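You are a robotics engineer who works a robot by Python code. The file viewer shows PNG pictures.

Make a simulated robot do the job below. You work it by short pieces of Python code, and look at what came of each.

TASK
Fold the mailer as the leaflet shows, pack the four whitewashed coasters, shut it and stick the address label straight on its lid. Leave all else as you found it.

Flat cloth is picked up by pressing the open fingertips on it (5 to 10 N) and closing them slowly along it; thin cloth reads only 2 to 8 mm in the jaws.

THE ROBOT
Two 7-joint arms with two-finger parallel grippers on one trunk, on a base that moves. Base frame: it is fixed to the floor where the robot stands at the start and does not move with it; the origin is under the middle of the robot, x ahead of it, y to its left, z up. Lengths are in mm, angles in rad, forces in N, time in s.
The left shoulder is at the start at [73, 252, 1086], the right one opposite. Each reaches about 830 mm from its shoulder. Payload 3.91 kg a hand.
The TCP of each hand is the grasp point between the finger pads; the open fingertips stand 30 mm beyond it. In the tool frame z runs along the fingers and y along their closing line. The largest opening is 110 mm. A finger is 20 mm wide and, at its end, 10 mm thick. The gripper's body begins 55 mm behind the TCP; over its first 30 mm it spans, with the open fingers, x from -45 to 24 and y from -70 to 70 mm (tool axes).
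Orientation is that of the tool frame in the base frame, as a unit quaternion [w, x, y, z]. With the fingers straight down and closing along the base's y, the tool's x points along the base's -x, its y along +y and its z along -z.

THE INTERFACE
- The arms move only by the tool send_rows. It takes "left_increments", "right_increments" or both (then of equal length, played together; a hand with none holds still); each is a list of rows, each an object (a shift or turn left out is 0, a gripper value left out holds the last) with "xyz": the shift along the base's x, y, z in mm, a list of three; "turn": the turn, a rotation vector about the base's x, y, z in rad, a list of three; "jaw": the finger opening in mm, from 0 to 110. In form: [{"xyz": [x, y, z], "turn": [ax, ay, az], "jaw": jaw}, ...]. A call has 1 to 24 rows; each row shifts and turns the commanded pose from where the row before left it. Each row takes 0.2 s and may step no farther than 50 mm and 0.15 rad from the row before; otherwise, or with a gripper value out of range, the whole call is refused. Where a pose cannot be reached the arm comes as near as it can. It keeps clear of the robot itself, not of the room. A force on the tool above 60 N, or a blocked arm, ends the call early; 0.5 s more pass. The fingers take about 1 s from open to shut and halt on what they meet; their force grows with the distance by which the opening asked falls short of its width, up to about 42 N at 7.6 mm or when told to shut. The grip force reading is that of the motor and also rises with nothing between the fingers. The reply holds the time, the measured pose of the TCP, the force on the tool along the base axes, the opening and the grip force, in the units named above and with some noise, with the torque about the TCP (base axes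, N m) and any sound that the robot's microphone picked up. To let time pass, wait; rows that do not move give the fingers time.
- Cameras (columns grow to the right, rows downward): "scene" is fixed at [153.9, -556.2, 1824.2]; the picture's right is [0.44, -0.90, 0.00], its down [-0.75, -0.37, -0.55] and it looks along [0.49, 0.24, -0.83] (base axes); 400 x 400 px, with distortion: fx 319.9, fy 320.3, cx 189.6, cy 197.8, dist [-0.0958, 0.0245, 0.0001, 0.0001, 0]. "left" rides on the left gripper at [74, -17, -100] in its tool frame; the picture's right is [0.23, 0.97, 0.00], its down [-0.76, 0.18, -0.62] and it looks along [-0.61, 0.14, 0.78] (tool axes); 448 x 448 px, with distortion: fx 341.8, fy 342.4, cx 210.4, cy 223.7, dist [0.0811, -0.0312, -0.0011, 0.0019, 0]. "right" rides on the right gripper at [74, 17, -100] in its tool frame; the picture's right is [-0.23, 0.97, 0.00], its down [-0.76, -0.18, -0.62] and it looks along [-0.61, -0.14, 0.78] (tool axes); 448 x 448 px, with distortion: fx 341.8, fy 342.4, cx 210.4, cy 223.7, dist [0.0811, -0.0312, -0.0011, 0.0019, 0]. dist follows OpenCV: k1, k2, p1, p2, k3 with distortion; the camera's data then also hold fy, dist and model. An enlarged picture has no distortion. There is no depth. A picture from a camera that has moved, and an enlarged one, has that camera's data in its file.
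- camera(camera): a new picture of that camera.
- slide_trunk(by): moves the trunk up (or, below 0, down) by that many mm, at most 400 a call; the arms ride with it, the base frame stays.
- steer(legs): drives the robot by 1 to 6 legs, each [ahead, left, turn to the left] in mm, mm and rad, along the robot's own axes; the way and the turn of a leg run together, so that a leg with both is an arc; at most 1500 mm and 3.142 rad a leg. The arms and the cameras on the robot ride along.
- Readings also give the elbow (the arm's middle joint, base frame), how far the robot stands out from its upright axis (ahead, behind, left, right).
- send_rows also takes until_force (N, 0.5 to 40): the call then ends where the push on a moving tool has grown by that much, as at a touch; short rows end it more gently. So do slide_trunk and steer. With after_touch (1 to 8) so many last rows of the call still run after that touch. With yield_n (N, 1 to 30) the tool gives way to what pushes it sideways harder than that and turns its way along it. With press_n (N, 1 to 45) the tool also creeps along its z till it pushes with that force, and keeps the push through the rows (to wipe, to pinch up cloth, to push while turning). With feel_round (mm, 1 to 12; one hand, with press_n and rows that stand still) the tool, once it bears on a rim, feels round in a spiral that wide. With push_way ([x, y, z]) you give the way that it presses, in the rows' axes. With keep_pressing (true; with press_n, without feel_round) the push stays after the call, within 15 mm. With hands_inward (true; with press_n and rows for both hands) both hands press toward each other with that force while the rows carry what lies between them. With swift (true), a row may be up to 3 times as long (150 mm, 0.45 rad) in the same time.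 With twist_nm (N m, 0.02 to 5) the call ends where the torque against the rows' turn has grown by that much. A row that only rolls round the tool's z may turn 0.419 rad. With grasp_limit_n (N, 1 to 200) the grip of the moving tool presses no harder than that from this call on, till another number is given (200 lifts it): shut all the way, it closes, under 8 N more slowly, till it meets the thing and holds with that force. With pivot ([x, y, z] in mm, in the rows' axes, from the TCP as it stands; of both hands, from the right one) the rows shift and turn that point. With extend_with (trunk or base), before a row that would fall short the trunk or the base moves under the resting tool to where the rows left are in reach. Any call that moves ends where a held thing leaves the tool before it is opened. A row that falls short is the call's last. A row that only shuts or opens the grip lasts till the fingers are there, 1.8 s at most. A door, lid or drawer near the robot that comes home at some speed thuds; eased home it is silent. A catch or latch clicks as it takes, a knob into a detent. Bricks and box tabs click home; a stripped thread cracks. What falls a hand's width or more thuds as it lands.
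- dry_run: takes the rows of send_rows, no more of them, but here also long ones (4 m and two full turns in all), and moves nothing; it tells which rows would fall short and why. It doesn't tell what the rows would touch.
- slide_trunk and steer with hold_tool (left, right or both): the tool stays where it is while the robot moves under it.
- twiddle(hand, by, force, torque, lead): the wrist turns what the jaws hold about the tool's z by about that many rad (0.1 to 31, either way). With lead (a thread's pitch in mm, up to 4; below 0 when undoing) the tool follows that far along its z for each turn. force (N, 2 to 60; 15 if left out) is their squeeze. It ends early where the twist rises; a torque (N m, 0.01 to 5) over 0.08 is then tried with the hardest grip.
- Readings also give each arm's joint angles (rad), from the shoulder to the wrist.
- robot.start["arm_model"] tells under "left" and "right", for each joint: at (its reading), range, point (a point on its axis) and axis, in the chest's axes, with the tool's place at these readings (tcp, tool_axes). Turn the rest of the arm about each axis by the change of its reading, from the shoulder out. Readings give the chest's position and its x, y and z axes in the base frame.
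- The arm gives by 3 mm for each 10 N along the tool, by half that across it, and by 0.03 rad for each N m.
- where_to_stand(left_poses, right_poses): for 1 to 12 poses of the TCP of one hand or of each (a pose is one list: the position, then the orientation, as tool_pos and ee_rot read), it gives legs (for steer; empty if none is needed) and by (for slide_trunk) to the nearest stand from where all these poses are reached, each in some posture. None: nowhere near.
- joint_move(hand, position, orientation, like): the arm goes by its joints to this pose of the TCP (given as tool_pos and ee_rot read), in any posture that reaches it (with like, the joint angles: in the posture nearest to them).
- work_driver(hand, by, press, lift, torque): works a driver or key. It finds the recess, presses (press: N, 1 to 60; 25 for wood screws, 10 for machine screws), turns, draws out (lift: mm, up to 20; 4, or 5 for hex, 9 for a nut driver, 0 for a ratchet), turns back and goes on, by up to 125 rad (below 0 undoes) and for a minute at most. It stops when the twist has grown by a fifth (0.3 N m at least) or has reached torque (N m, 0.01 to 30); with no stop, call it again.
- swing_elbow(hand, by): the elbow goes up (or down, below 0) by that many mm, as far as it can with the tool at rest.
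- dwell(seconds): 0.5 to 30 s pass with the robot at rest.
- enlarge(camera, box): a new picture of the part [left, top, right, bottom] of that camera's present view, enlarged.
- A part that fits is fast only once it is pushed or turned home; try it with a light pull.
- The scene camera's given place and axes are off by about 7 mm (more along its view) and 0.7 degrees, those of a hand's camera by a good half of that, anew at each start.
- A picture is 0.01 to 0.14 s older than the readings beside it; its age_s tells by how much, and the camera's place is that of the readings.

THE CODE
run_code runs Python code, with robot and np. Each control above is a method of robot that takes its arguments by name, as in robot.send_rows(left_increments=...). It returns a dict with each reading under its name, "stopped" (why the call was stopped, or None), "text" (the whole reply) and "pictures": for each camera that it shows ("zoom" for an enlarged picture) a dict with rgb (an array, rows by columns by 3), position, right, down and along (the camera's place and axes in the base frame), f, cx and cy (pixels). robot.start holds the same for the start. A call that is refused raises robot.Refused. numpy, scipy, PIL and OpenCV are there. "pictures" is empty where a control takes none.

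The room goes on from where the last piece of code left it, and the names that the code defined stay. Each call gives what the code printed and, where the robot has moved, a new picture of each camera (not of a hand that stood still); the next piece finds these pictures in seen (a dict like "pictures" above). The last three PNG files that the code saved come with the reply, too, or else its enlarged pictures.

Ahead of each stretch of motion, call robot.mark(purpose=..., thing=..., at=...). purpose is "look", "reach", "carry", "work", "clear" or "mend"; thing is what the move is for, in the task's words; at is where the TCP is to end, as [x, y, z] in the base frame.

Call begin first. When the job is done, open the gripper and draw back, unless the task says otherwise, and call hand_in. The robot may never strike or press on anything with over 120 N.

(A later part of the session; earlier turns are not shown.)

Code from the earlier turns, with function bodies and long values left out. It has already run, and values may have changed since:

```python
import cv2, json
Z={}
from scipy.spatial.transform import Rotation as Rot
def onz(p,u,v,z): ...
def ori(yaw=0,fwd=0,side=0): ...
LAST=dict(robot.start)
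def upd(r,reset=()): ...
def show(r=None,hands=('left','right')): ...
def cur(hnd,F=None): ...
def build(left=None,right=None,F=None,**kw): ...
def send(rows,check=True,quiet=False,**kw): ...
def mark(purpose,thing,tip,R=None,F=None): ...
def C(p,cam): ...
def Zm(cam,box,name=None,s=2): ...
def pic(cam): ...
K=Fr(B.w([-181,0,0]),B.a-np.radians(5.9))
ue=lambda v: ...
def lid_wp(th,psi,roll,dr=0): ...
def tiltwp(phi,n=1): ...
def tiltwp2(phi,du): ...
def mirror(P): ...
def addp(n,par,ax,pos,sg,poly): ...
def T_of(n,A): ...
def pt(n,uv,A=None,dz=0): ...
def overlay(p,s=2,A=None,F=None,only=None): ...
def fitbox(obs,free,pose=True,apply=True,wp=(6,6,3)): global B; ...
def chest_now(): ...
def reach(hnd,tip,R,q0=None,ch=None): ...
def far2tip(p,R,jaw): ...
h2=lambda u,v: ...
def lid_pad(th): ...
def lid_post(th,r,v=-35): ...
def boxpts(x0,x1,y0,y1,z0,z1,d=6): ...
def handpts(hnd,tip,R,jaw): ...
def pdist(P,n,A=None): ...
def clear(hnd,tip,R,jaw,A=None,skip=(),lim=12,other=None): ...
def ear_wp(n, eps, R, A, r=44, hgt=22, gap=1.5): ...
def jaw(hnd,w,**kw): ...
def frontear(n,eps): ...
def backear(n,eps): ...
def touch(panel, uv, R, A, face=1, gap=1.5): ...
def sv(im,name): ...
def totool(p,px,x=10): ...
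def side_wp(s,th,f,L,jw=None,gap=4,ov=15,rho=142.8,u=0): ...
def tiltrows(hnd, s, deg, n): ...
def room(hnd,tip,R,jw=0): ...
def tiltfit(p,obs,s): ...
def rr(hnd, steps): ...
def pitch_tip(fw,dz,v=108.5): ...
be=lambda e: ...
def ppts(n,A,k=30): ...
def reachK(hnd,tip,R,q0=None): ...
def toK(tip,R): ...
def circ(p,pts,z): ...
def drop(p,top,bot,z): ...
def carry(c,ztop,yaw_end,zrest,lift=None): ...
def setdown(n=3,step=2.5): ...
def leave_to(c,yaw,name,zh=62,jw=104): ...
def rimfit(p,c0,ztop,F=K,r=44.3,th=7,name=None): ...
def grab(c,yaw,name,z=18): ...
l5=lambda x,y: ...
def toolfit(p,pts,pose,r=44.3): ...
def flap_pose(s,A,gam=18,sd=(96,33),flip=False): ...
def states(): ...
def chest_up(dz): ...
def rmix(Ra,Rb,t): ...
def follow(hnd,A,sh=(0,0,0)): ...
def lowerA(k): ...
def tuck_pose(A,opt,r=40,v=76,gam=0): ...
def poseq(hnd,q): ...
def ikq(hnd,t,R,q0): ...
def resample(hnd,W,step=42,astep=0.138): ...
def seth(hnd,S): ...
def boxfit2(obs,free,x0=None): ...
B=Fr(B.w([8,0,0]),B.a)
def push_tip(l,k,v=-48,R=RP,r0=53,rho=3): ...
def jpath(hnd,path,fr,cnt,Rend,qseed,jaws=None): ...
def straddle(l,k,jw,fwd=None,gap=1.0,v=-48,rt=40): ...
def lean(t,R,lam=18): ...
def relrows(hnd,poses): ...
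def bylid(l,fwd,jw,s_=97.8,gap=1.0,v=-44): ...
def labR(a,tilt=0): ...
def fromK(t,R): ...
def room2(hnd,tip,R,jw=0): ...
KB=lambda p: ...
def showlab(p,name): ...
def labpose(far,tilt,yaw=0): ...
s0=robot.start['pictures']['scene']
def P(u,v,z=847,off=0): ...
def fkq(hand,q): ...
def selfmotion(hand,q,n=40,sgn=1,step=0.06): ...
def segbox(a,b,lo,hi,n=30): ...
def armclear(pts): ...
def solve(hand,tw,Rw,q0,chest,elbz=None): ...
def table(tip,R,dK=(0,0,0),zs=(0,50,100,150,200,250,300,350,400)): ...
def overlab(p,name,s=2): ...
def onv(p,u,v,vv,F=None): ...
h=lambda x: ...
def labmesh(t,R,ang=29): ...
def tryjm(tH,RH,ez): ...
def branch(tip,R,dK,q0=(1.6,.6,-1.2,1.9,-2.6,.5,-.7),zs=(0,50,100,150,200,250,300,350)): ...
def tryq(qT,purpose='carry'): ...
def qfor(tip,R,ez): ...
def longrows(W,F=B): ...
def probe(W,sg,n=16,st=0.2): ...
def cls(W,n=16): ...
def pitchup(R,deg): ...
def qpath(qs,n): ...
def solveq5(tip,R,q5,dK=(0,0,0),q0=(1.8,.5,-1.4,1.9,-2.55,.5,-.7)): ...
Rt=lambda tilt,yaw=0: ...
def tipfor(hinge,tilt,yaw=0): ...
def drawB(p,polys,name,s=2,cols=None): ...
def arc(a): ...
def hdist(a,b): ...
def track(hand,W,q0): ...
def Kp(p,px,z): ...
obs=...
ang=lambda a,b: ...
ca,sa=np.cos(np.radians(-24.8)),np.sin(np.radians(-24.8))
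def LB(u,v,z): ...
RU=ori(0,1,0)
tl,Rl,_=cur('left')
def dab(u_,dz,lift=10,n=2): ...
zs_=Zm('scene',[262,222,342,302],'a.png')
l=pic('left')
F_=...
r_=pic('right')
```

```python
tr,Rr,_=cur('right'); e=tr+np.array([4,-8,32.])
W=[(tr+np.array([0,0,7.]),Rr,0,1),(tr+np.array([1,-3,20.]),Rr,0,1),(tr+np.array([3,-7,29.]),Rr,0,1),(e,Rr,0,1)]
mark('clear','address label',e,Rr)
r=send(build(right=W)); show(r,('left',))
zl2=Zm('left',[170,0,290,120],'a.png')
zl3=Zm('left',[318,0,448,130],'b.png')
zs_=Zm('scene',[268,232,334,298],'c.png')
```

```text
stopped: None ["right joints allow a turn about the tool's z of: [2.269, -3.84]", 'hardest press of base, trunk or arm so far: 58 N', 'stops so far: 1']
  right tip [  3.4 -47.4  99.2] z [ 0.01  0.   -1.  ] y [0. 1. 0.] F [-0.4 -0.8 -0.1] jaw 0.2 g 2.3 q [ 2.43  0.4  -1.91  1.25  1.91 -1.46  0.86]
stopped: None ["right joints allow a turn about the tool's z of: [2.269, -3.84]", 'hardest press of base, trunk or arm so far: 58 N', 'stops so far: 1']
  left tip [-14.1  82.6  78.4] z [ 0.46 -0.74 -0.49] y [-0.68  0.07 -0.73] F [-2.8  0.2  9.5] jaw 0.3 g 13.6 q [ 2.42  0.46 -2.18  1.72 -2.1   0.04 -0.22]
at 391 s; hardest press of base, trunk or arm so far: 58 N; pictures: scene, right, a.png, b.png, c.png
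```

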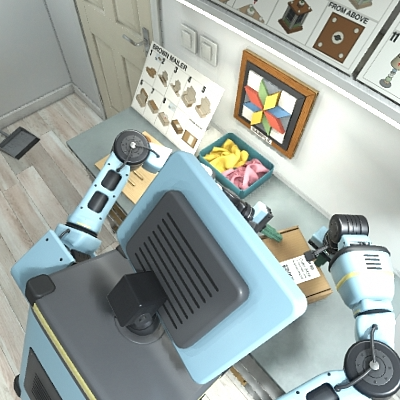

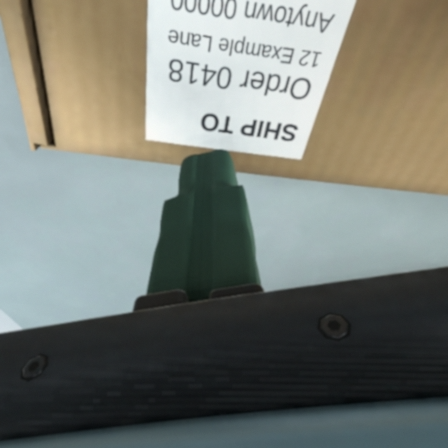

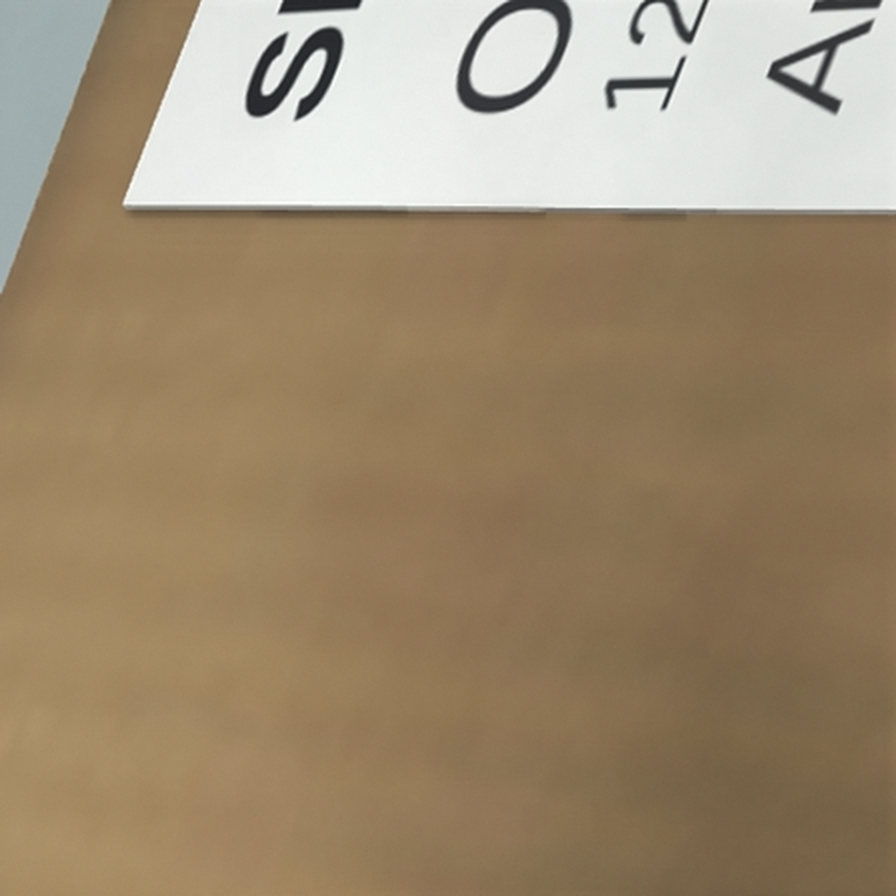

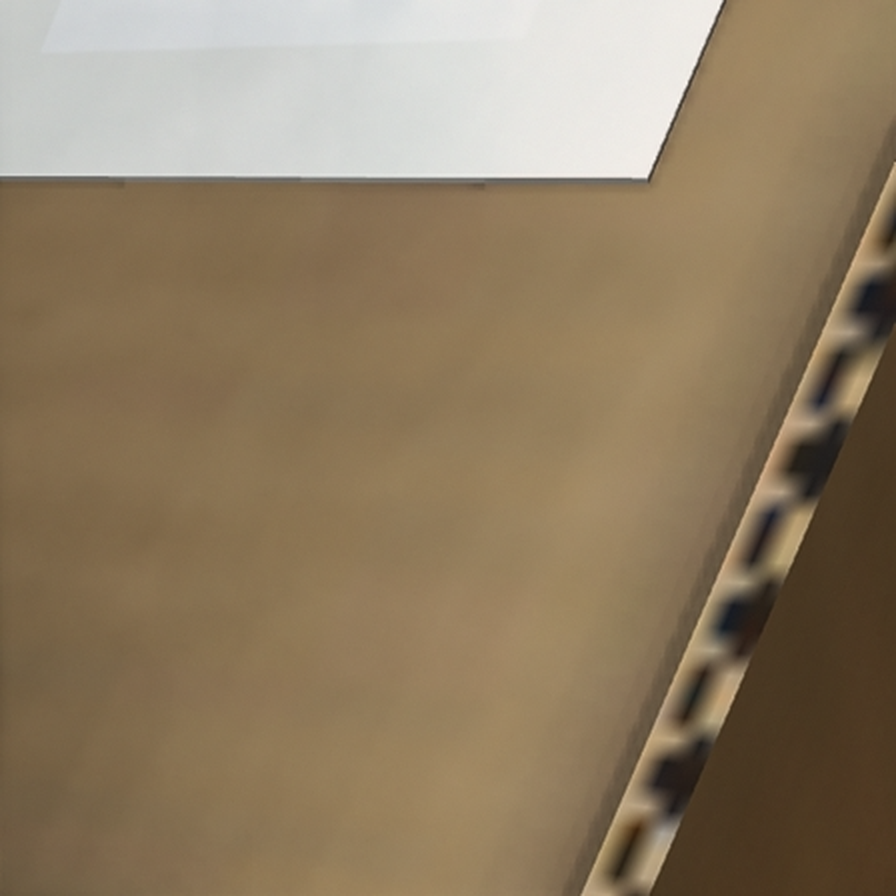

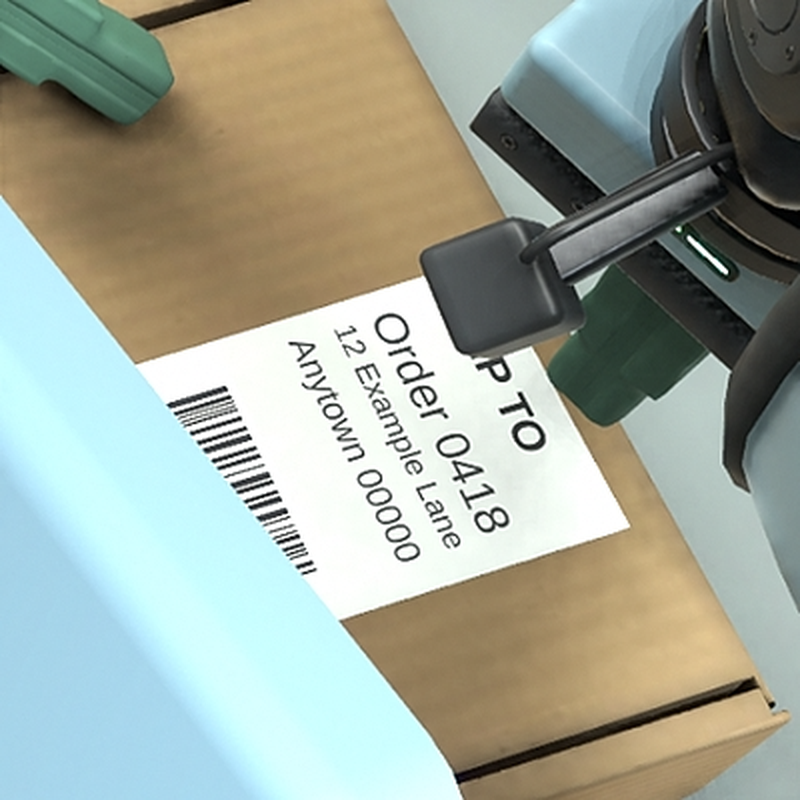

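```python
tl,Rl,_=cur('left'); tr,Rr,_=cur('right')
eL=tl+np.array([-60,45,125.]); eR=tr+np.array([-70,-90,100.])
WL=[];WR=[]
for s_,j in zip((0.06,0.2,0.42,0.65,0.85,0.96,1.0),(0,0,25,55,80,80,80)):
    WL.append((tl+(eL-tl)*np.array([s_**1.6,s_**1.6,s_]),Rl,j,1)); WR.append((tr+(eR-tr)*np.array([s_**1.3,s_**1.1,s_]),Rr,j,1))
for w,qq in zip(WL,track('left',WL,LAST['left_joint angles'])):
    pts=fkq('left',qq)[2]; P_=np.vstack(list(handpts('left',w[0],w[1],w[2]).values()))
    print(np.round(w[0]),round(P_[:,2].min()),np.round(qq,2),np.round(K.l(pts[3])),armclear(pts))
mark('clear','mailer',eL,Rl)
r=send(build(left=WL,right=WR))
q=np.array(LAST['left_joint angles']); print(K.l(np.array(LAST['left_elbow'])),K.l(np.array(LAST['right_elbow'])),armclear(fkq('left',q)[2]))
l=pic('left'); sv(cv2.resize(l['rgb'],None,fx=2,fy=2,interpolation=cv2.INTER_CUBIC),'b.png')
r_=pic('right'); sv(cv2.resize(r_['rgb'],None,fx=2,fy=2,interpolation=cv2.INTER_CUBIC),'c.png')
```

```text
[-15.  83.  86.] 71 [ 2.45  0.45 -2.2   1.73 -2.09  0.03 -0.21] [ 45. 463. 332.] (130, 160)
[-19.  86. 103.] 88 [ 2.52  0.45 -2.24  1.75 -2.06  0.01 -0.18] [ 39. 462. 353.] (144, 177)
[-29.  94. 131.] 110 [ 2.64  0.46 -2.3   1.81 -2.02 -0.03 -0.15] [ 24. 464. 384.] (162, 205)
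[-44. 105. 160.] 127 [ 2.78  0.46 -2.38  1.88 -2.   -0.08 -0.1 ] [  2. 468. 418.] (180, 234)
[-60. 117. 185.] 143 [ 2.91  0.47 -2.46  1.94 -1.99 -0.13 -0.04] [-22. 470. 448.] (196, 259)
[-70. 125. 198.] 157 [ 2.98  0.47 -2.51  1.97 -2.   -0.16 -0.  ] [-38. 470. 463.] (206, 272)
[-74. 128. 203.] 162 [ 3.01  0.47 -2.53  1.99 -2.   -0.17  0.01] [-44. 471. 469.] (210, 277)
stopped: None ["left joints allow a turn about the tool's z of: [3.665, -2.793]", "right joints allow a turn about the tool's z of: [2.269, -3.84]", 'hardest press of base, trunk or arm so far: 58 N', 'stops so far: 1']
  left tip [-72.9 127.  197.7] z [ 0.46 -0.74 -0.5 ] y [-0.68  0.07 -0.73] F [-0.1  0.3  0.9] jaw 79.9 g 0.0 q [ 2.96  0.51 -2.47  1.98 -2.27 -0.12  0.24]
  right tip [ -66.4 -139.3  198.1] z [ 0.01 -0.01 -1.  ] y [ 0.    1.   -0.01] F [-0.5 -0.4 -0.8] jaw 80.4 g 0.1 q [ 2.68  0.7  -1.88  1.57  1.98 -1.64  0.89]
[-35.78 481.68 453.1 ] [   1.03 -358.63  384.3 ] (205, 272)
at 393 s; hardest press of base, trunk or arm so far: 58 N; pictures: scene, right, left, b.png, c.png
```

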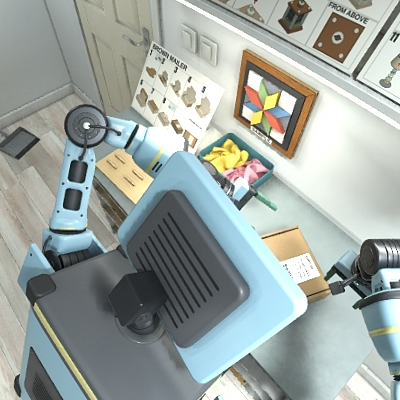

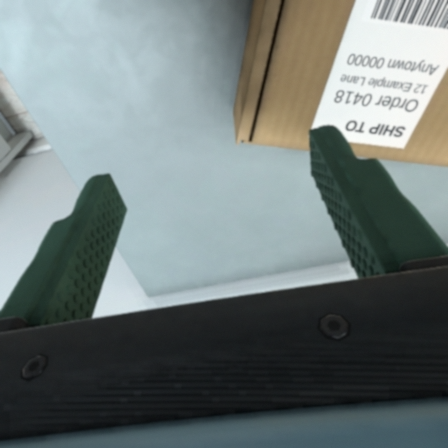

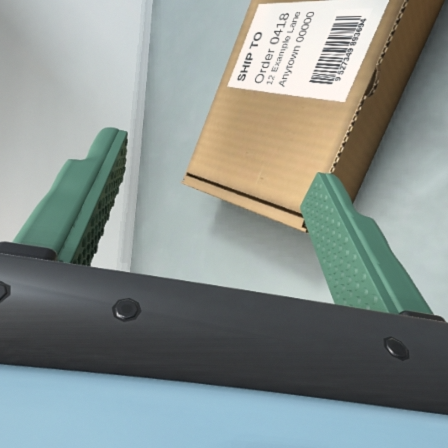

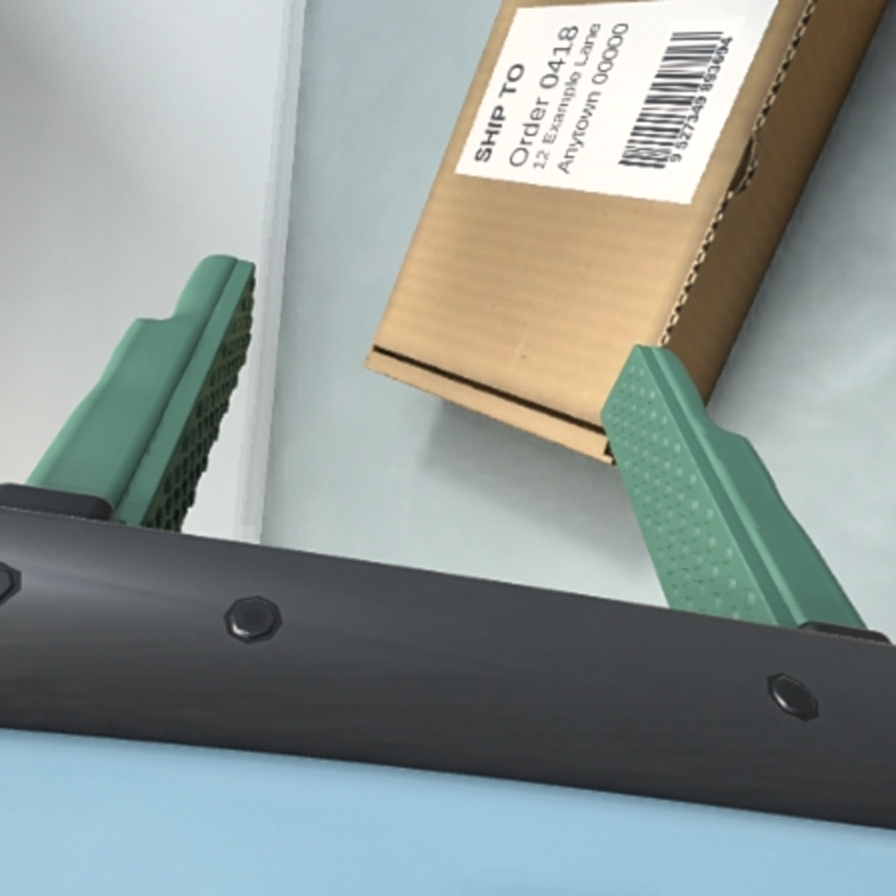

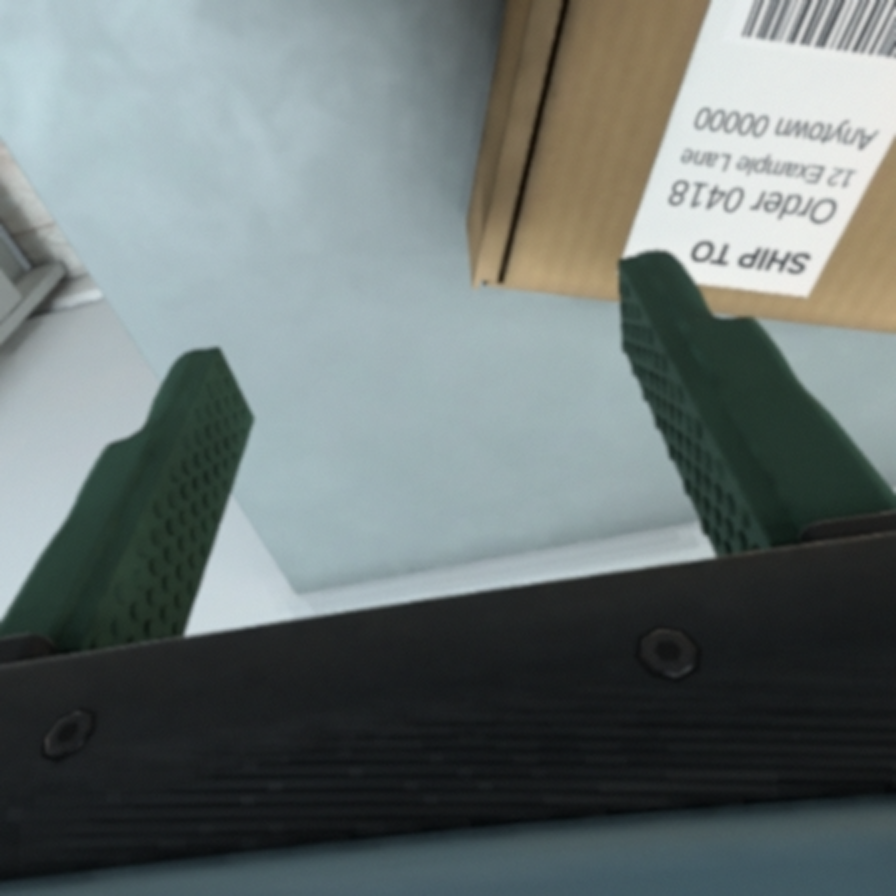

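```python
hd=LAST['robot x, y, heading'][2]; fw=np.array([np.cos(hd),np.sin(hd),0]); lf=np.array([-np.sin(hd),np.cos(hd),0])
robot.mark(purpose='clear',thing='mailer',at=[round(float(x),1) for x in np.array(LAST['left_tool_pos'])-220*fw+30*lf])
r=robot.steer(legs=[[-220,30,0]]); upd(r,reset=('left','right')); print(r['stopped'],LAST['robot x, y, heading']); print(r['text'][-200:])
s=pic('scene'); 
zt=Zm('scene',[80,110,240,270],'a.png')
a=cv2.resize(s0['rgb'][100:300,70:270],None,fx=4,fy=4,interpolation=cv2.INTER_CUBIC)
b=cv2.resize(s['rgb'][100:300,70:270],None,fx=4,fy=4,interpolation=cv2.INTER_CUBIC)
sv(np.hstack([a,b]),'cmp.png')
zb=Zm('scene',[245,220,340,315],'c.png')
```

```text
None [-74.9, -253.8, -0.377]
2.0]
chest position: [-22.6, -271.2, 1094.7]
chest axes: [[0.7986, -0.3167, -0.5118], [0.3687, 0.9296, 0.0], [0.4758, -0.1887, 0.8591]]
hardest press of base, trunk or arm so far: 58 N
stops so far: 1
at 395 s; hardest press of base, trunk or arm so far: 58 N; pictures: scene, right, left, a.png, cmp.png, c.png
```

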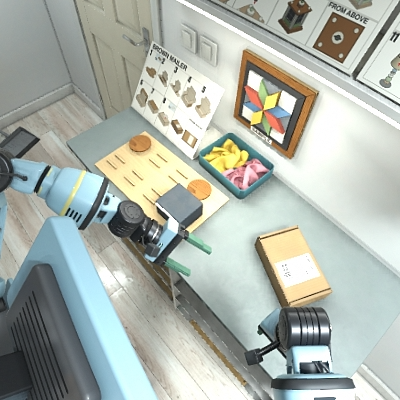

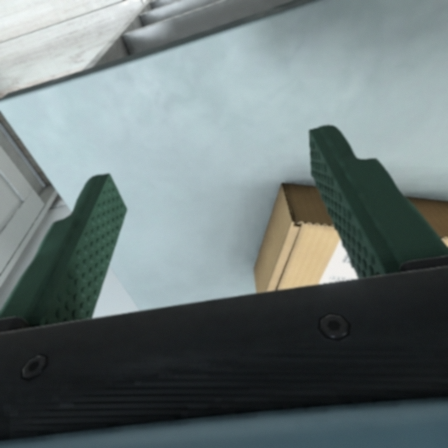

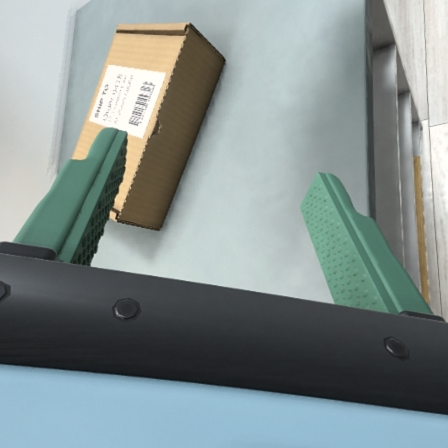

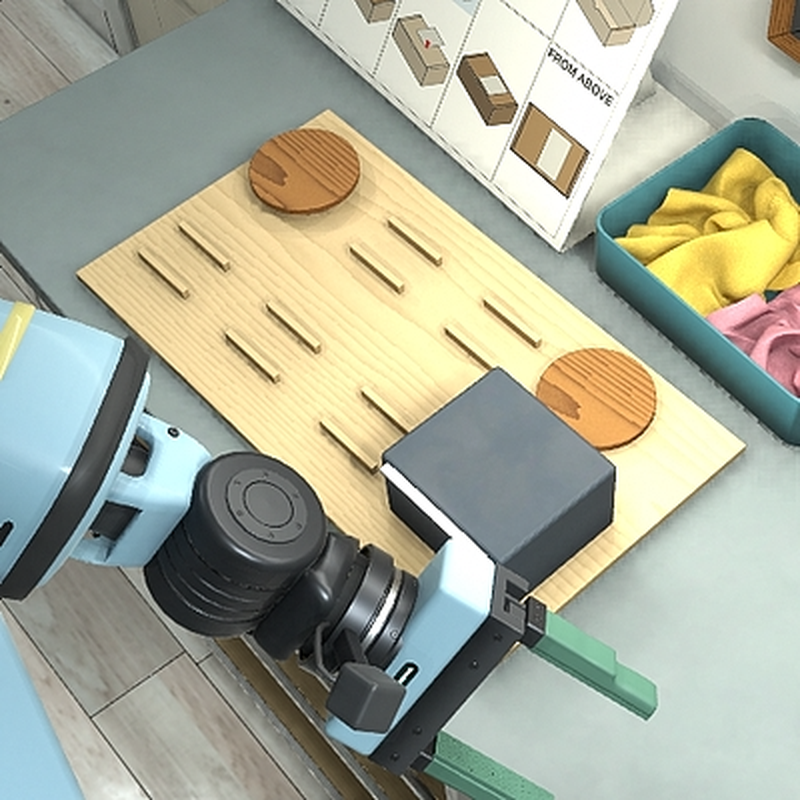

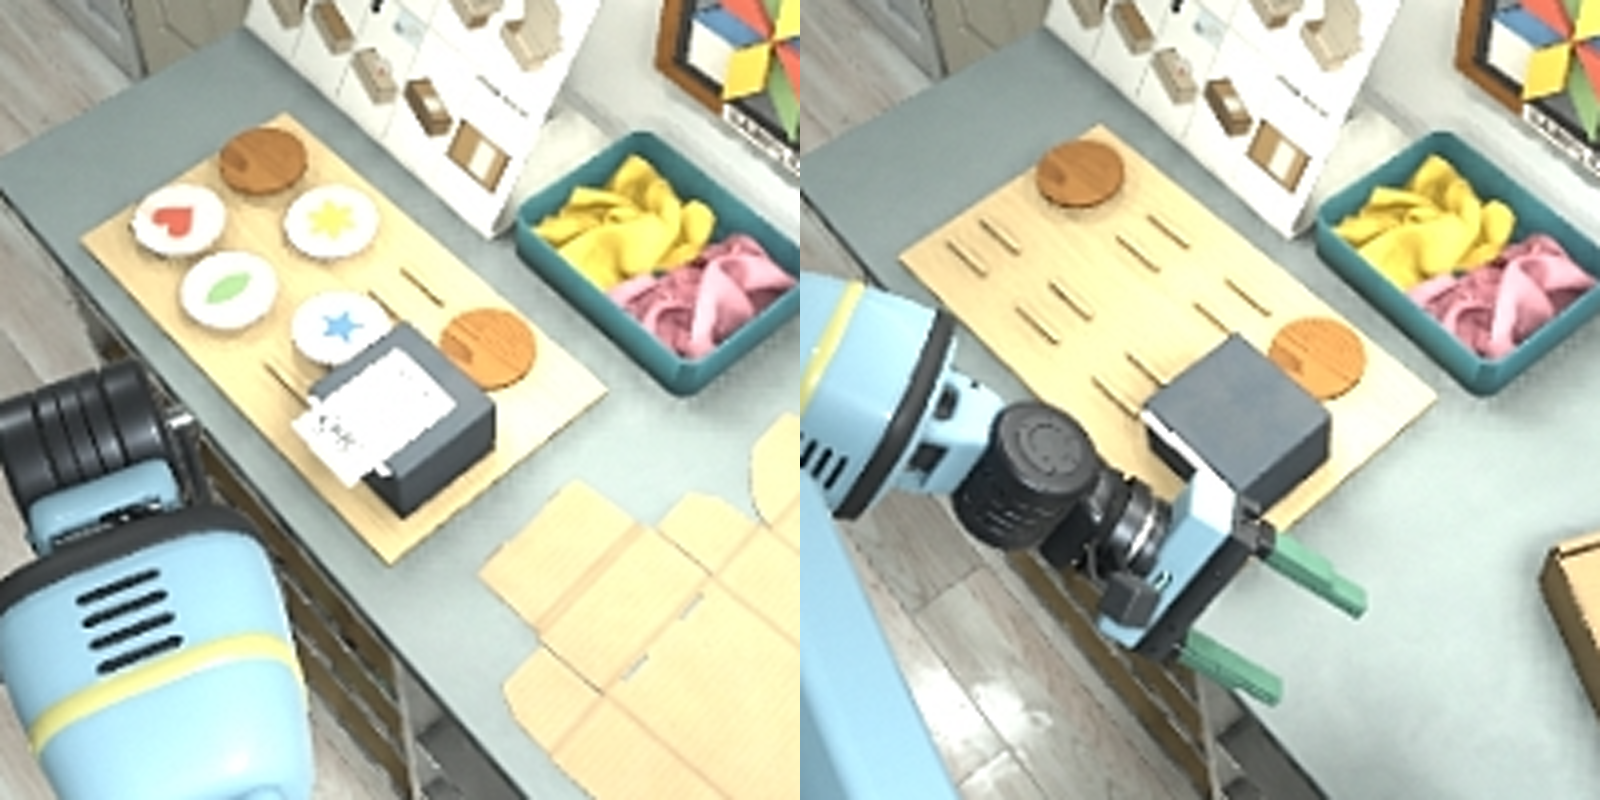

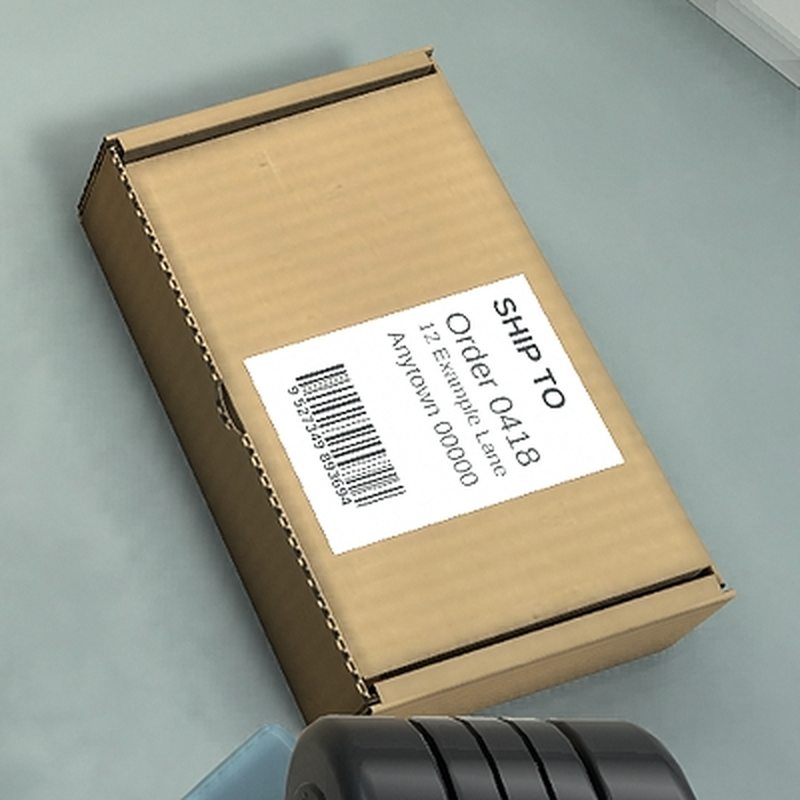

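```python
T0=Z['tray'] if isinstance(Z['tray'],dict) and 'position' in Z['tray'] else None
try: T0=C(Z['tray'],'scene')
except Exception as e: print(e)
for nm,a_,b_,z in(('board FL',(81,240),(99,259),7),('board BL',(283,114),(301,126),7),('board BR',(608,391),(638,399),7),
                ('printer top BL',(399,321),(432,335),83),('printer top BR',(496,405),(530,419),83),('printer top FL',(309,387),(341,409),83),
                ('brown L',(263,159),(281,171),25),('brown R',(488,347),(517,357),25)):
    A_=P(*a_,840+z);B_=P(*b_,840+z); print(nm,np.round(A_[:2]),np.round((B_-A_)[:2],1),round(np.linalg.norm(B_-A_),1))
cs={k:Kp(zb,v,71.5) for k,v in dict(lNL=(244,358),lFL=(524,274),lFR=(624,463),lNR=(332,554),FL=(126,163),BL=(437,70),BR=(709,568),FR=(367,679)).items()}
print('label long edges',ang(cs['lFL'],cs['lNL']),ang(cs['lFR'],cs['lNR']),'lid sides',ang(cs['BL'],cs['FL']),ang(cs['BR'],cs['FR']))
print('label short edges',ang(cs['lFL'],cs['lFR']),ang(cs['lNL'],cs['lNR']),'lid long',ang(cs['BL'],cs['BR']),ang(cs['FL'],cs['FR']))
zl=Zm('left',[70,10,240,180],'a.png'); zl2=Zm('left',[85,120,215,250],'b.png'); zr=Zm('right',[240,160,370,290],'c.png')
```

```text
board FL [ 28. 801.] [  0.9 -33.3] 33.3
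board BL [283. 810.] [  3.9 -27.4] 27.6
board BR [298. 327.] [ 14.5 -24.1] 28.1
printer top BL [172. 467.] [ 12.1 -30.4] 32.7
printer top BR [179. 346.] [ 12.1 -28.7] 31.2
printer top FL [ 72. 462.] [  7.  -35.1] 35.8
brown L [221. 754.] [  4.1 -25.8] 26.1
brown R [240. 426.] [ 12.6 -25.6] 28.5
label long edges -24.05920524275044 -24.218707855739453 lid sides -23.2933526429113 -24.040281742079383
label short edges 65.00096704538458 64.67579313626729 lid long 65.56258542326212 65.88757464332053
at 395 s; hardest press of base, trunk or arm so far: 58 N; pictures: a.png, b.png, c.png
```

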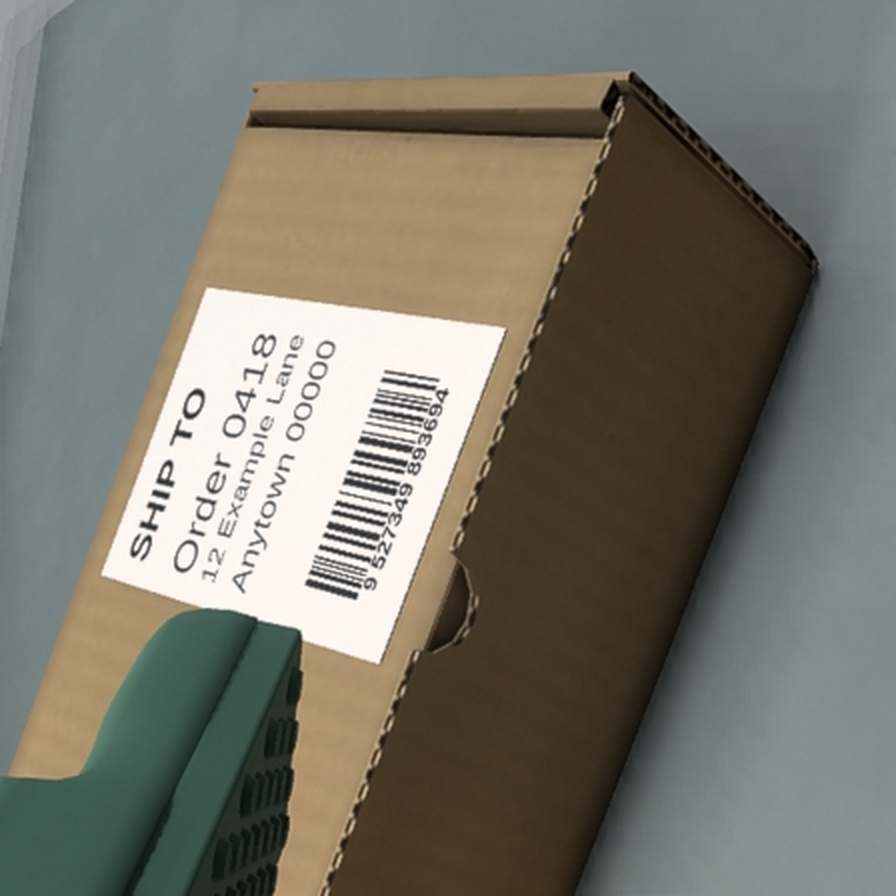

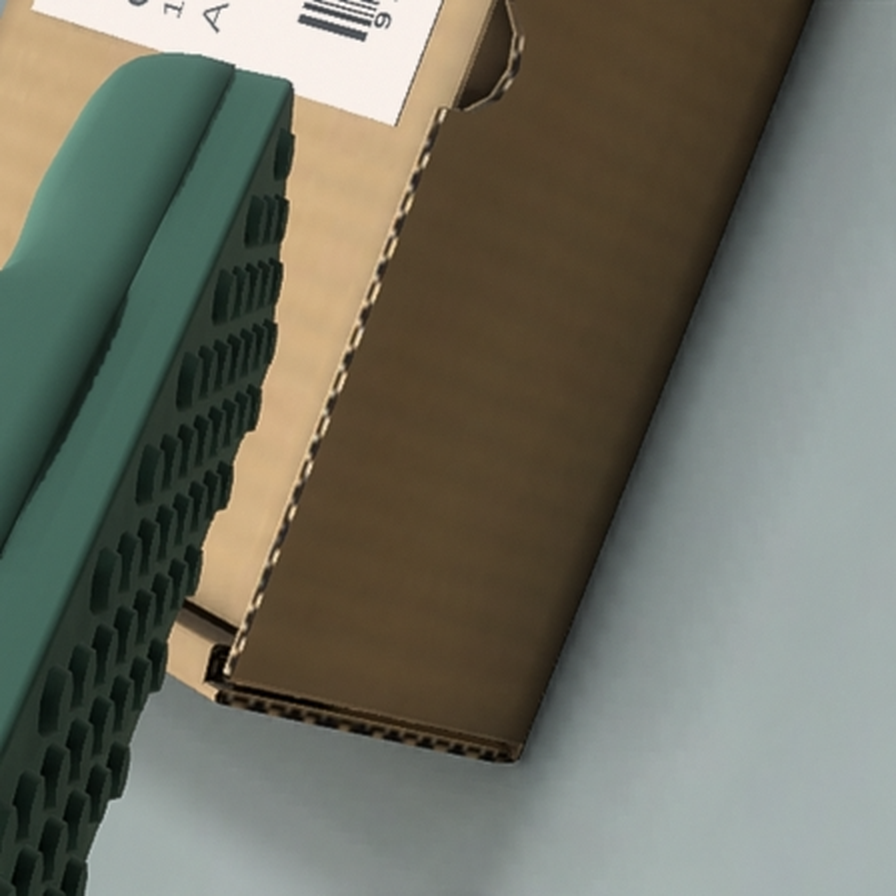

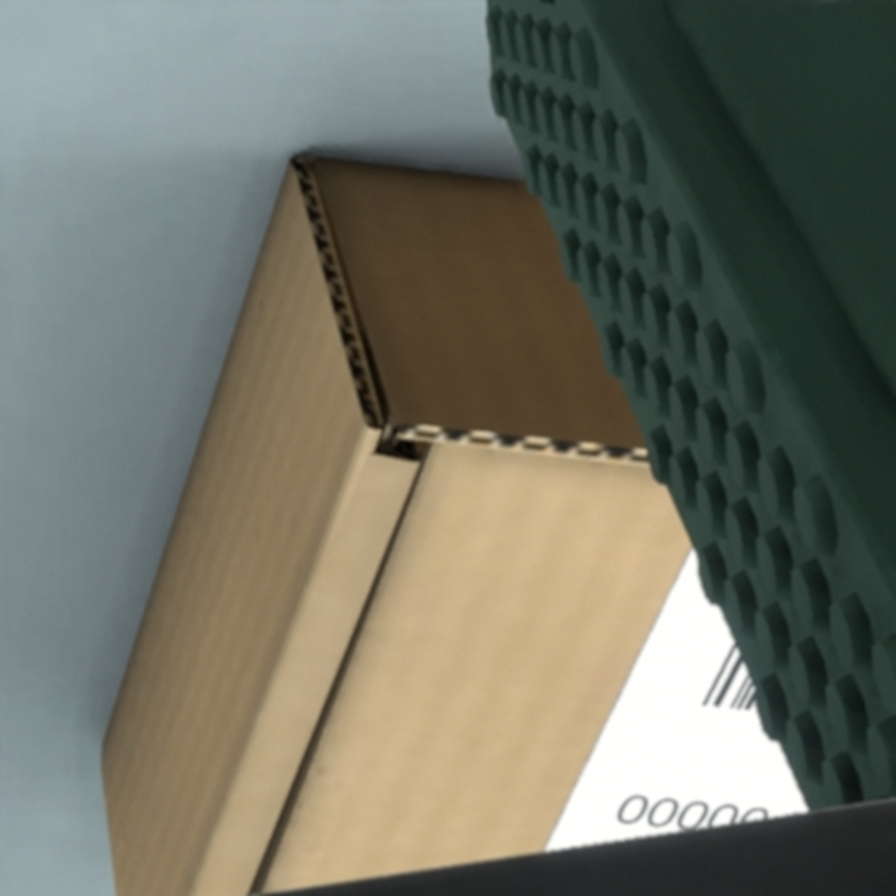

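Request:
hand_in()

```text
Handed in.
```

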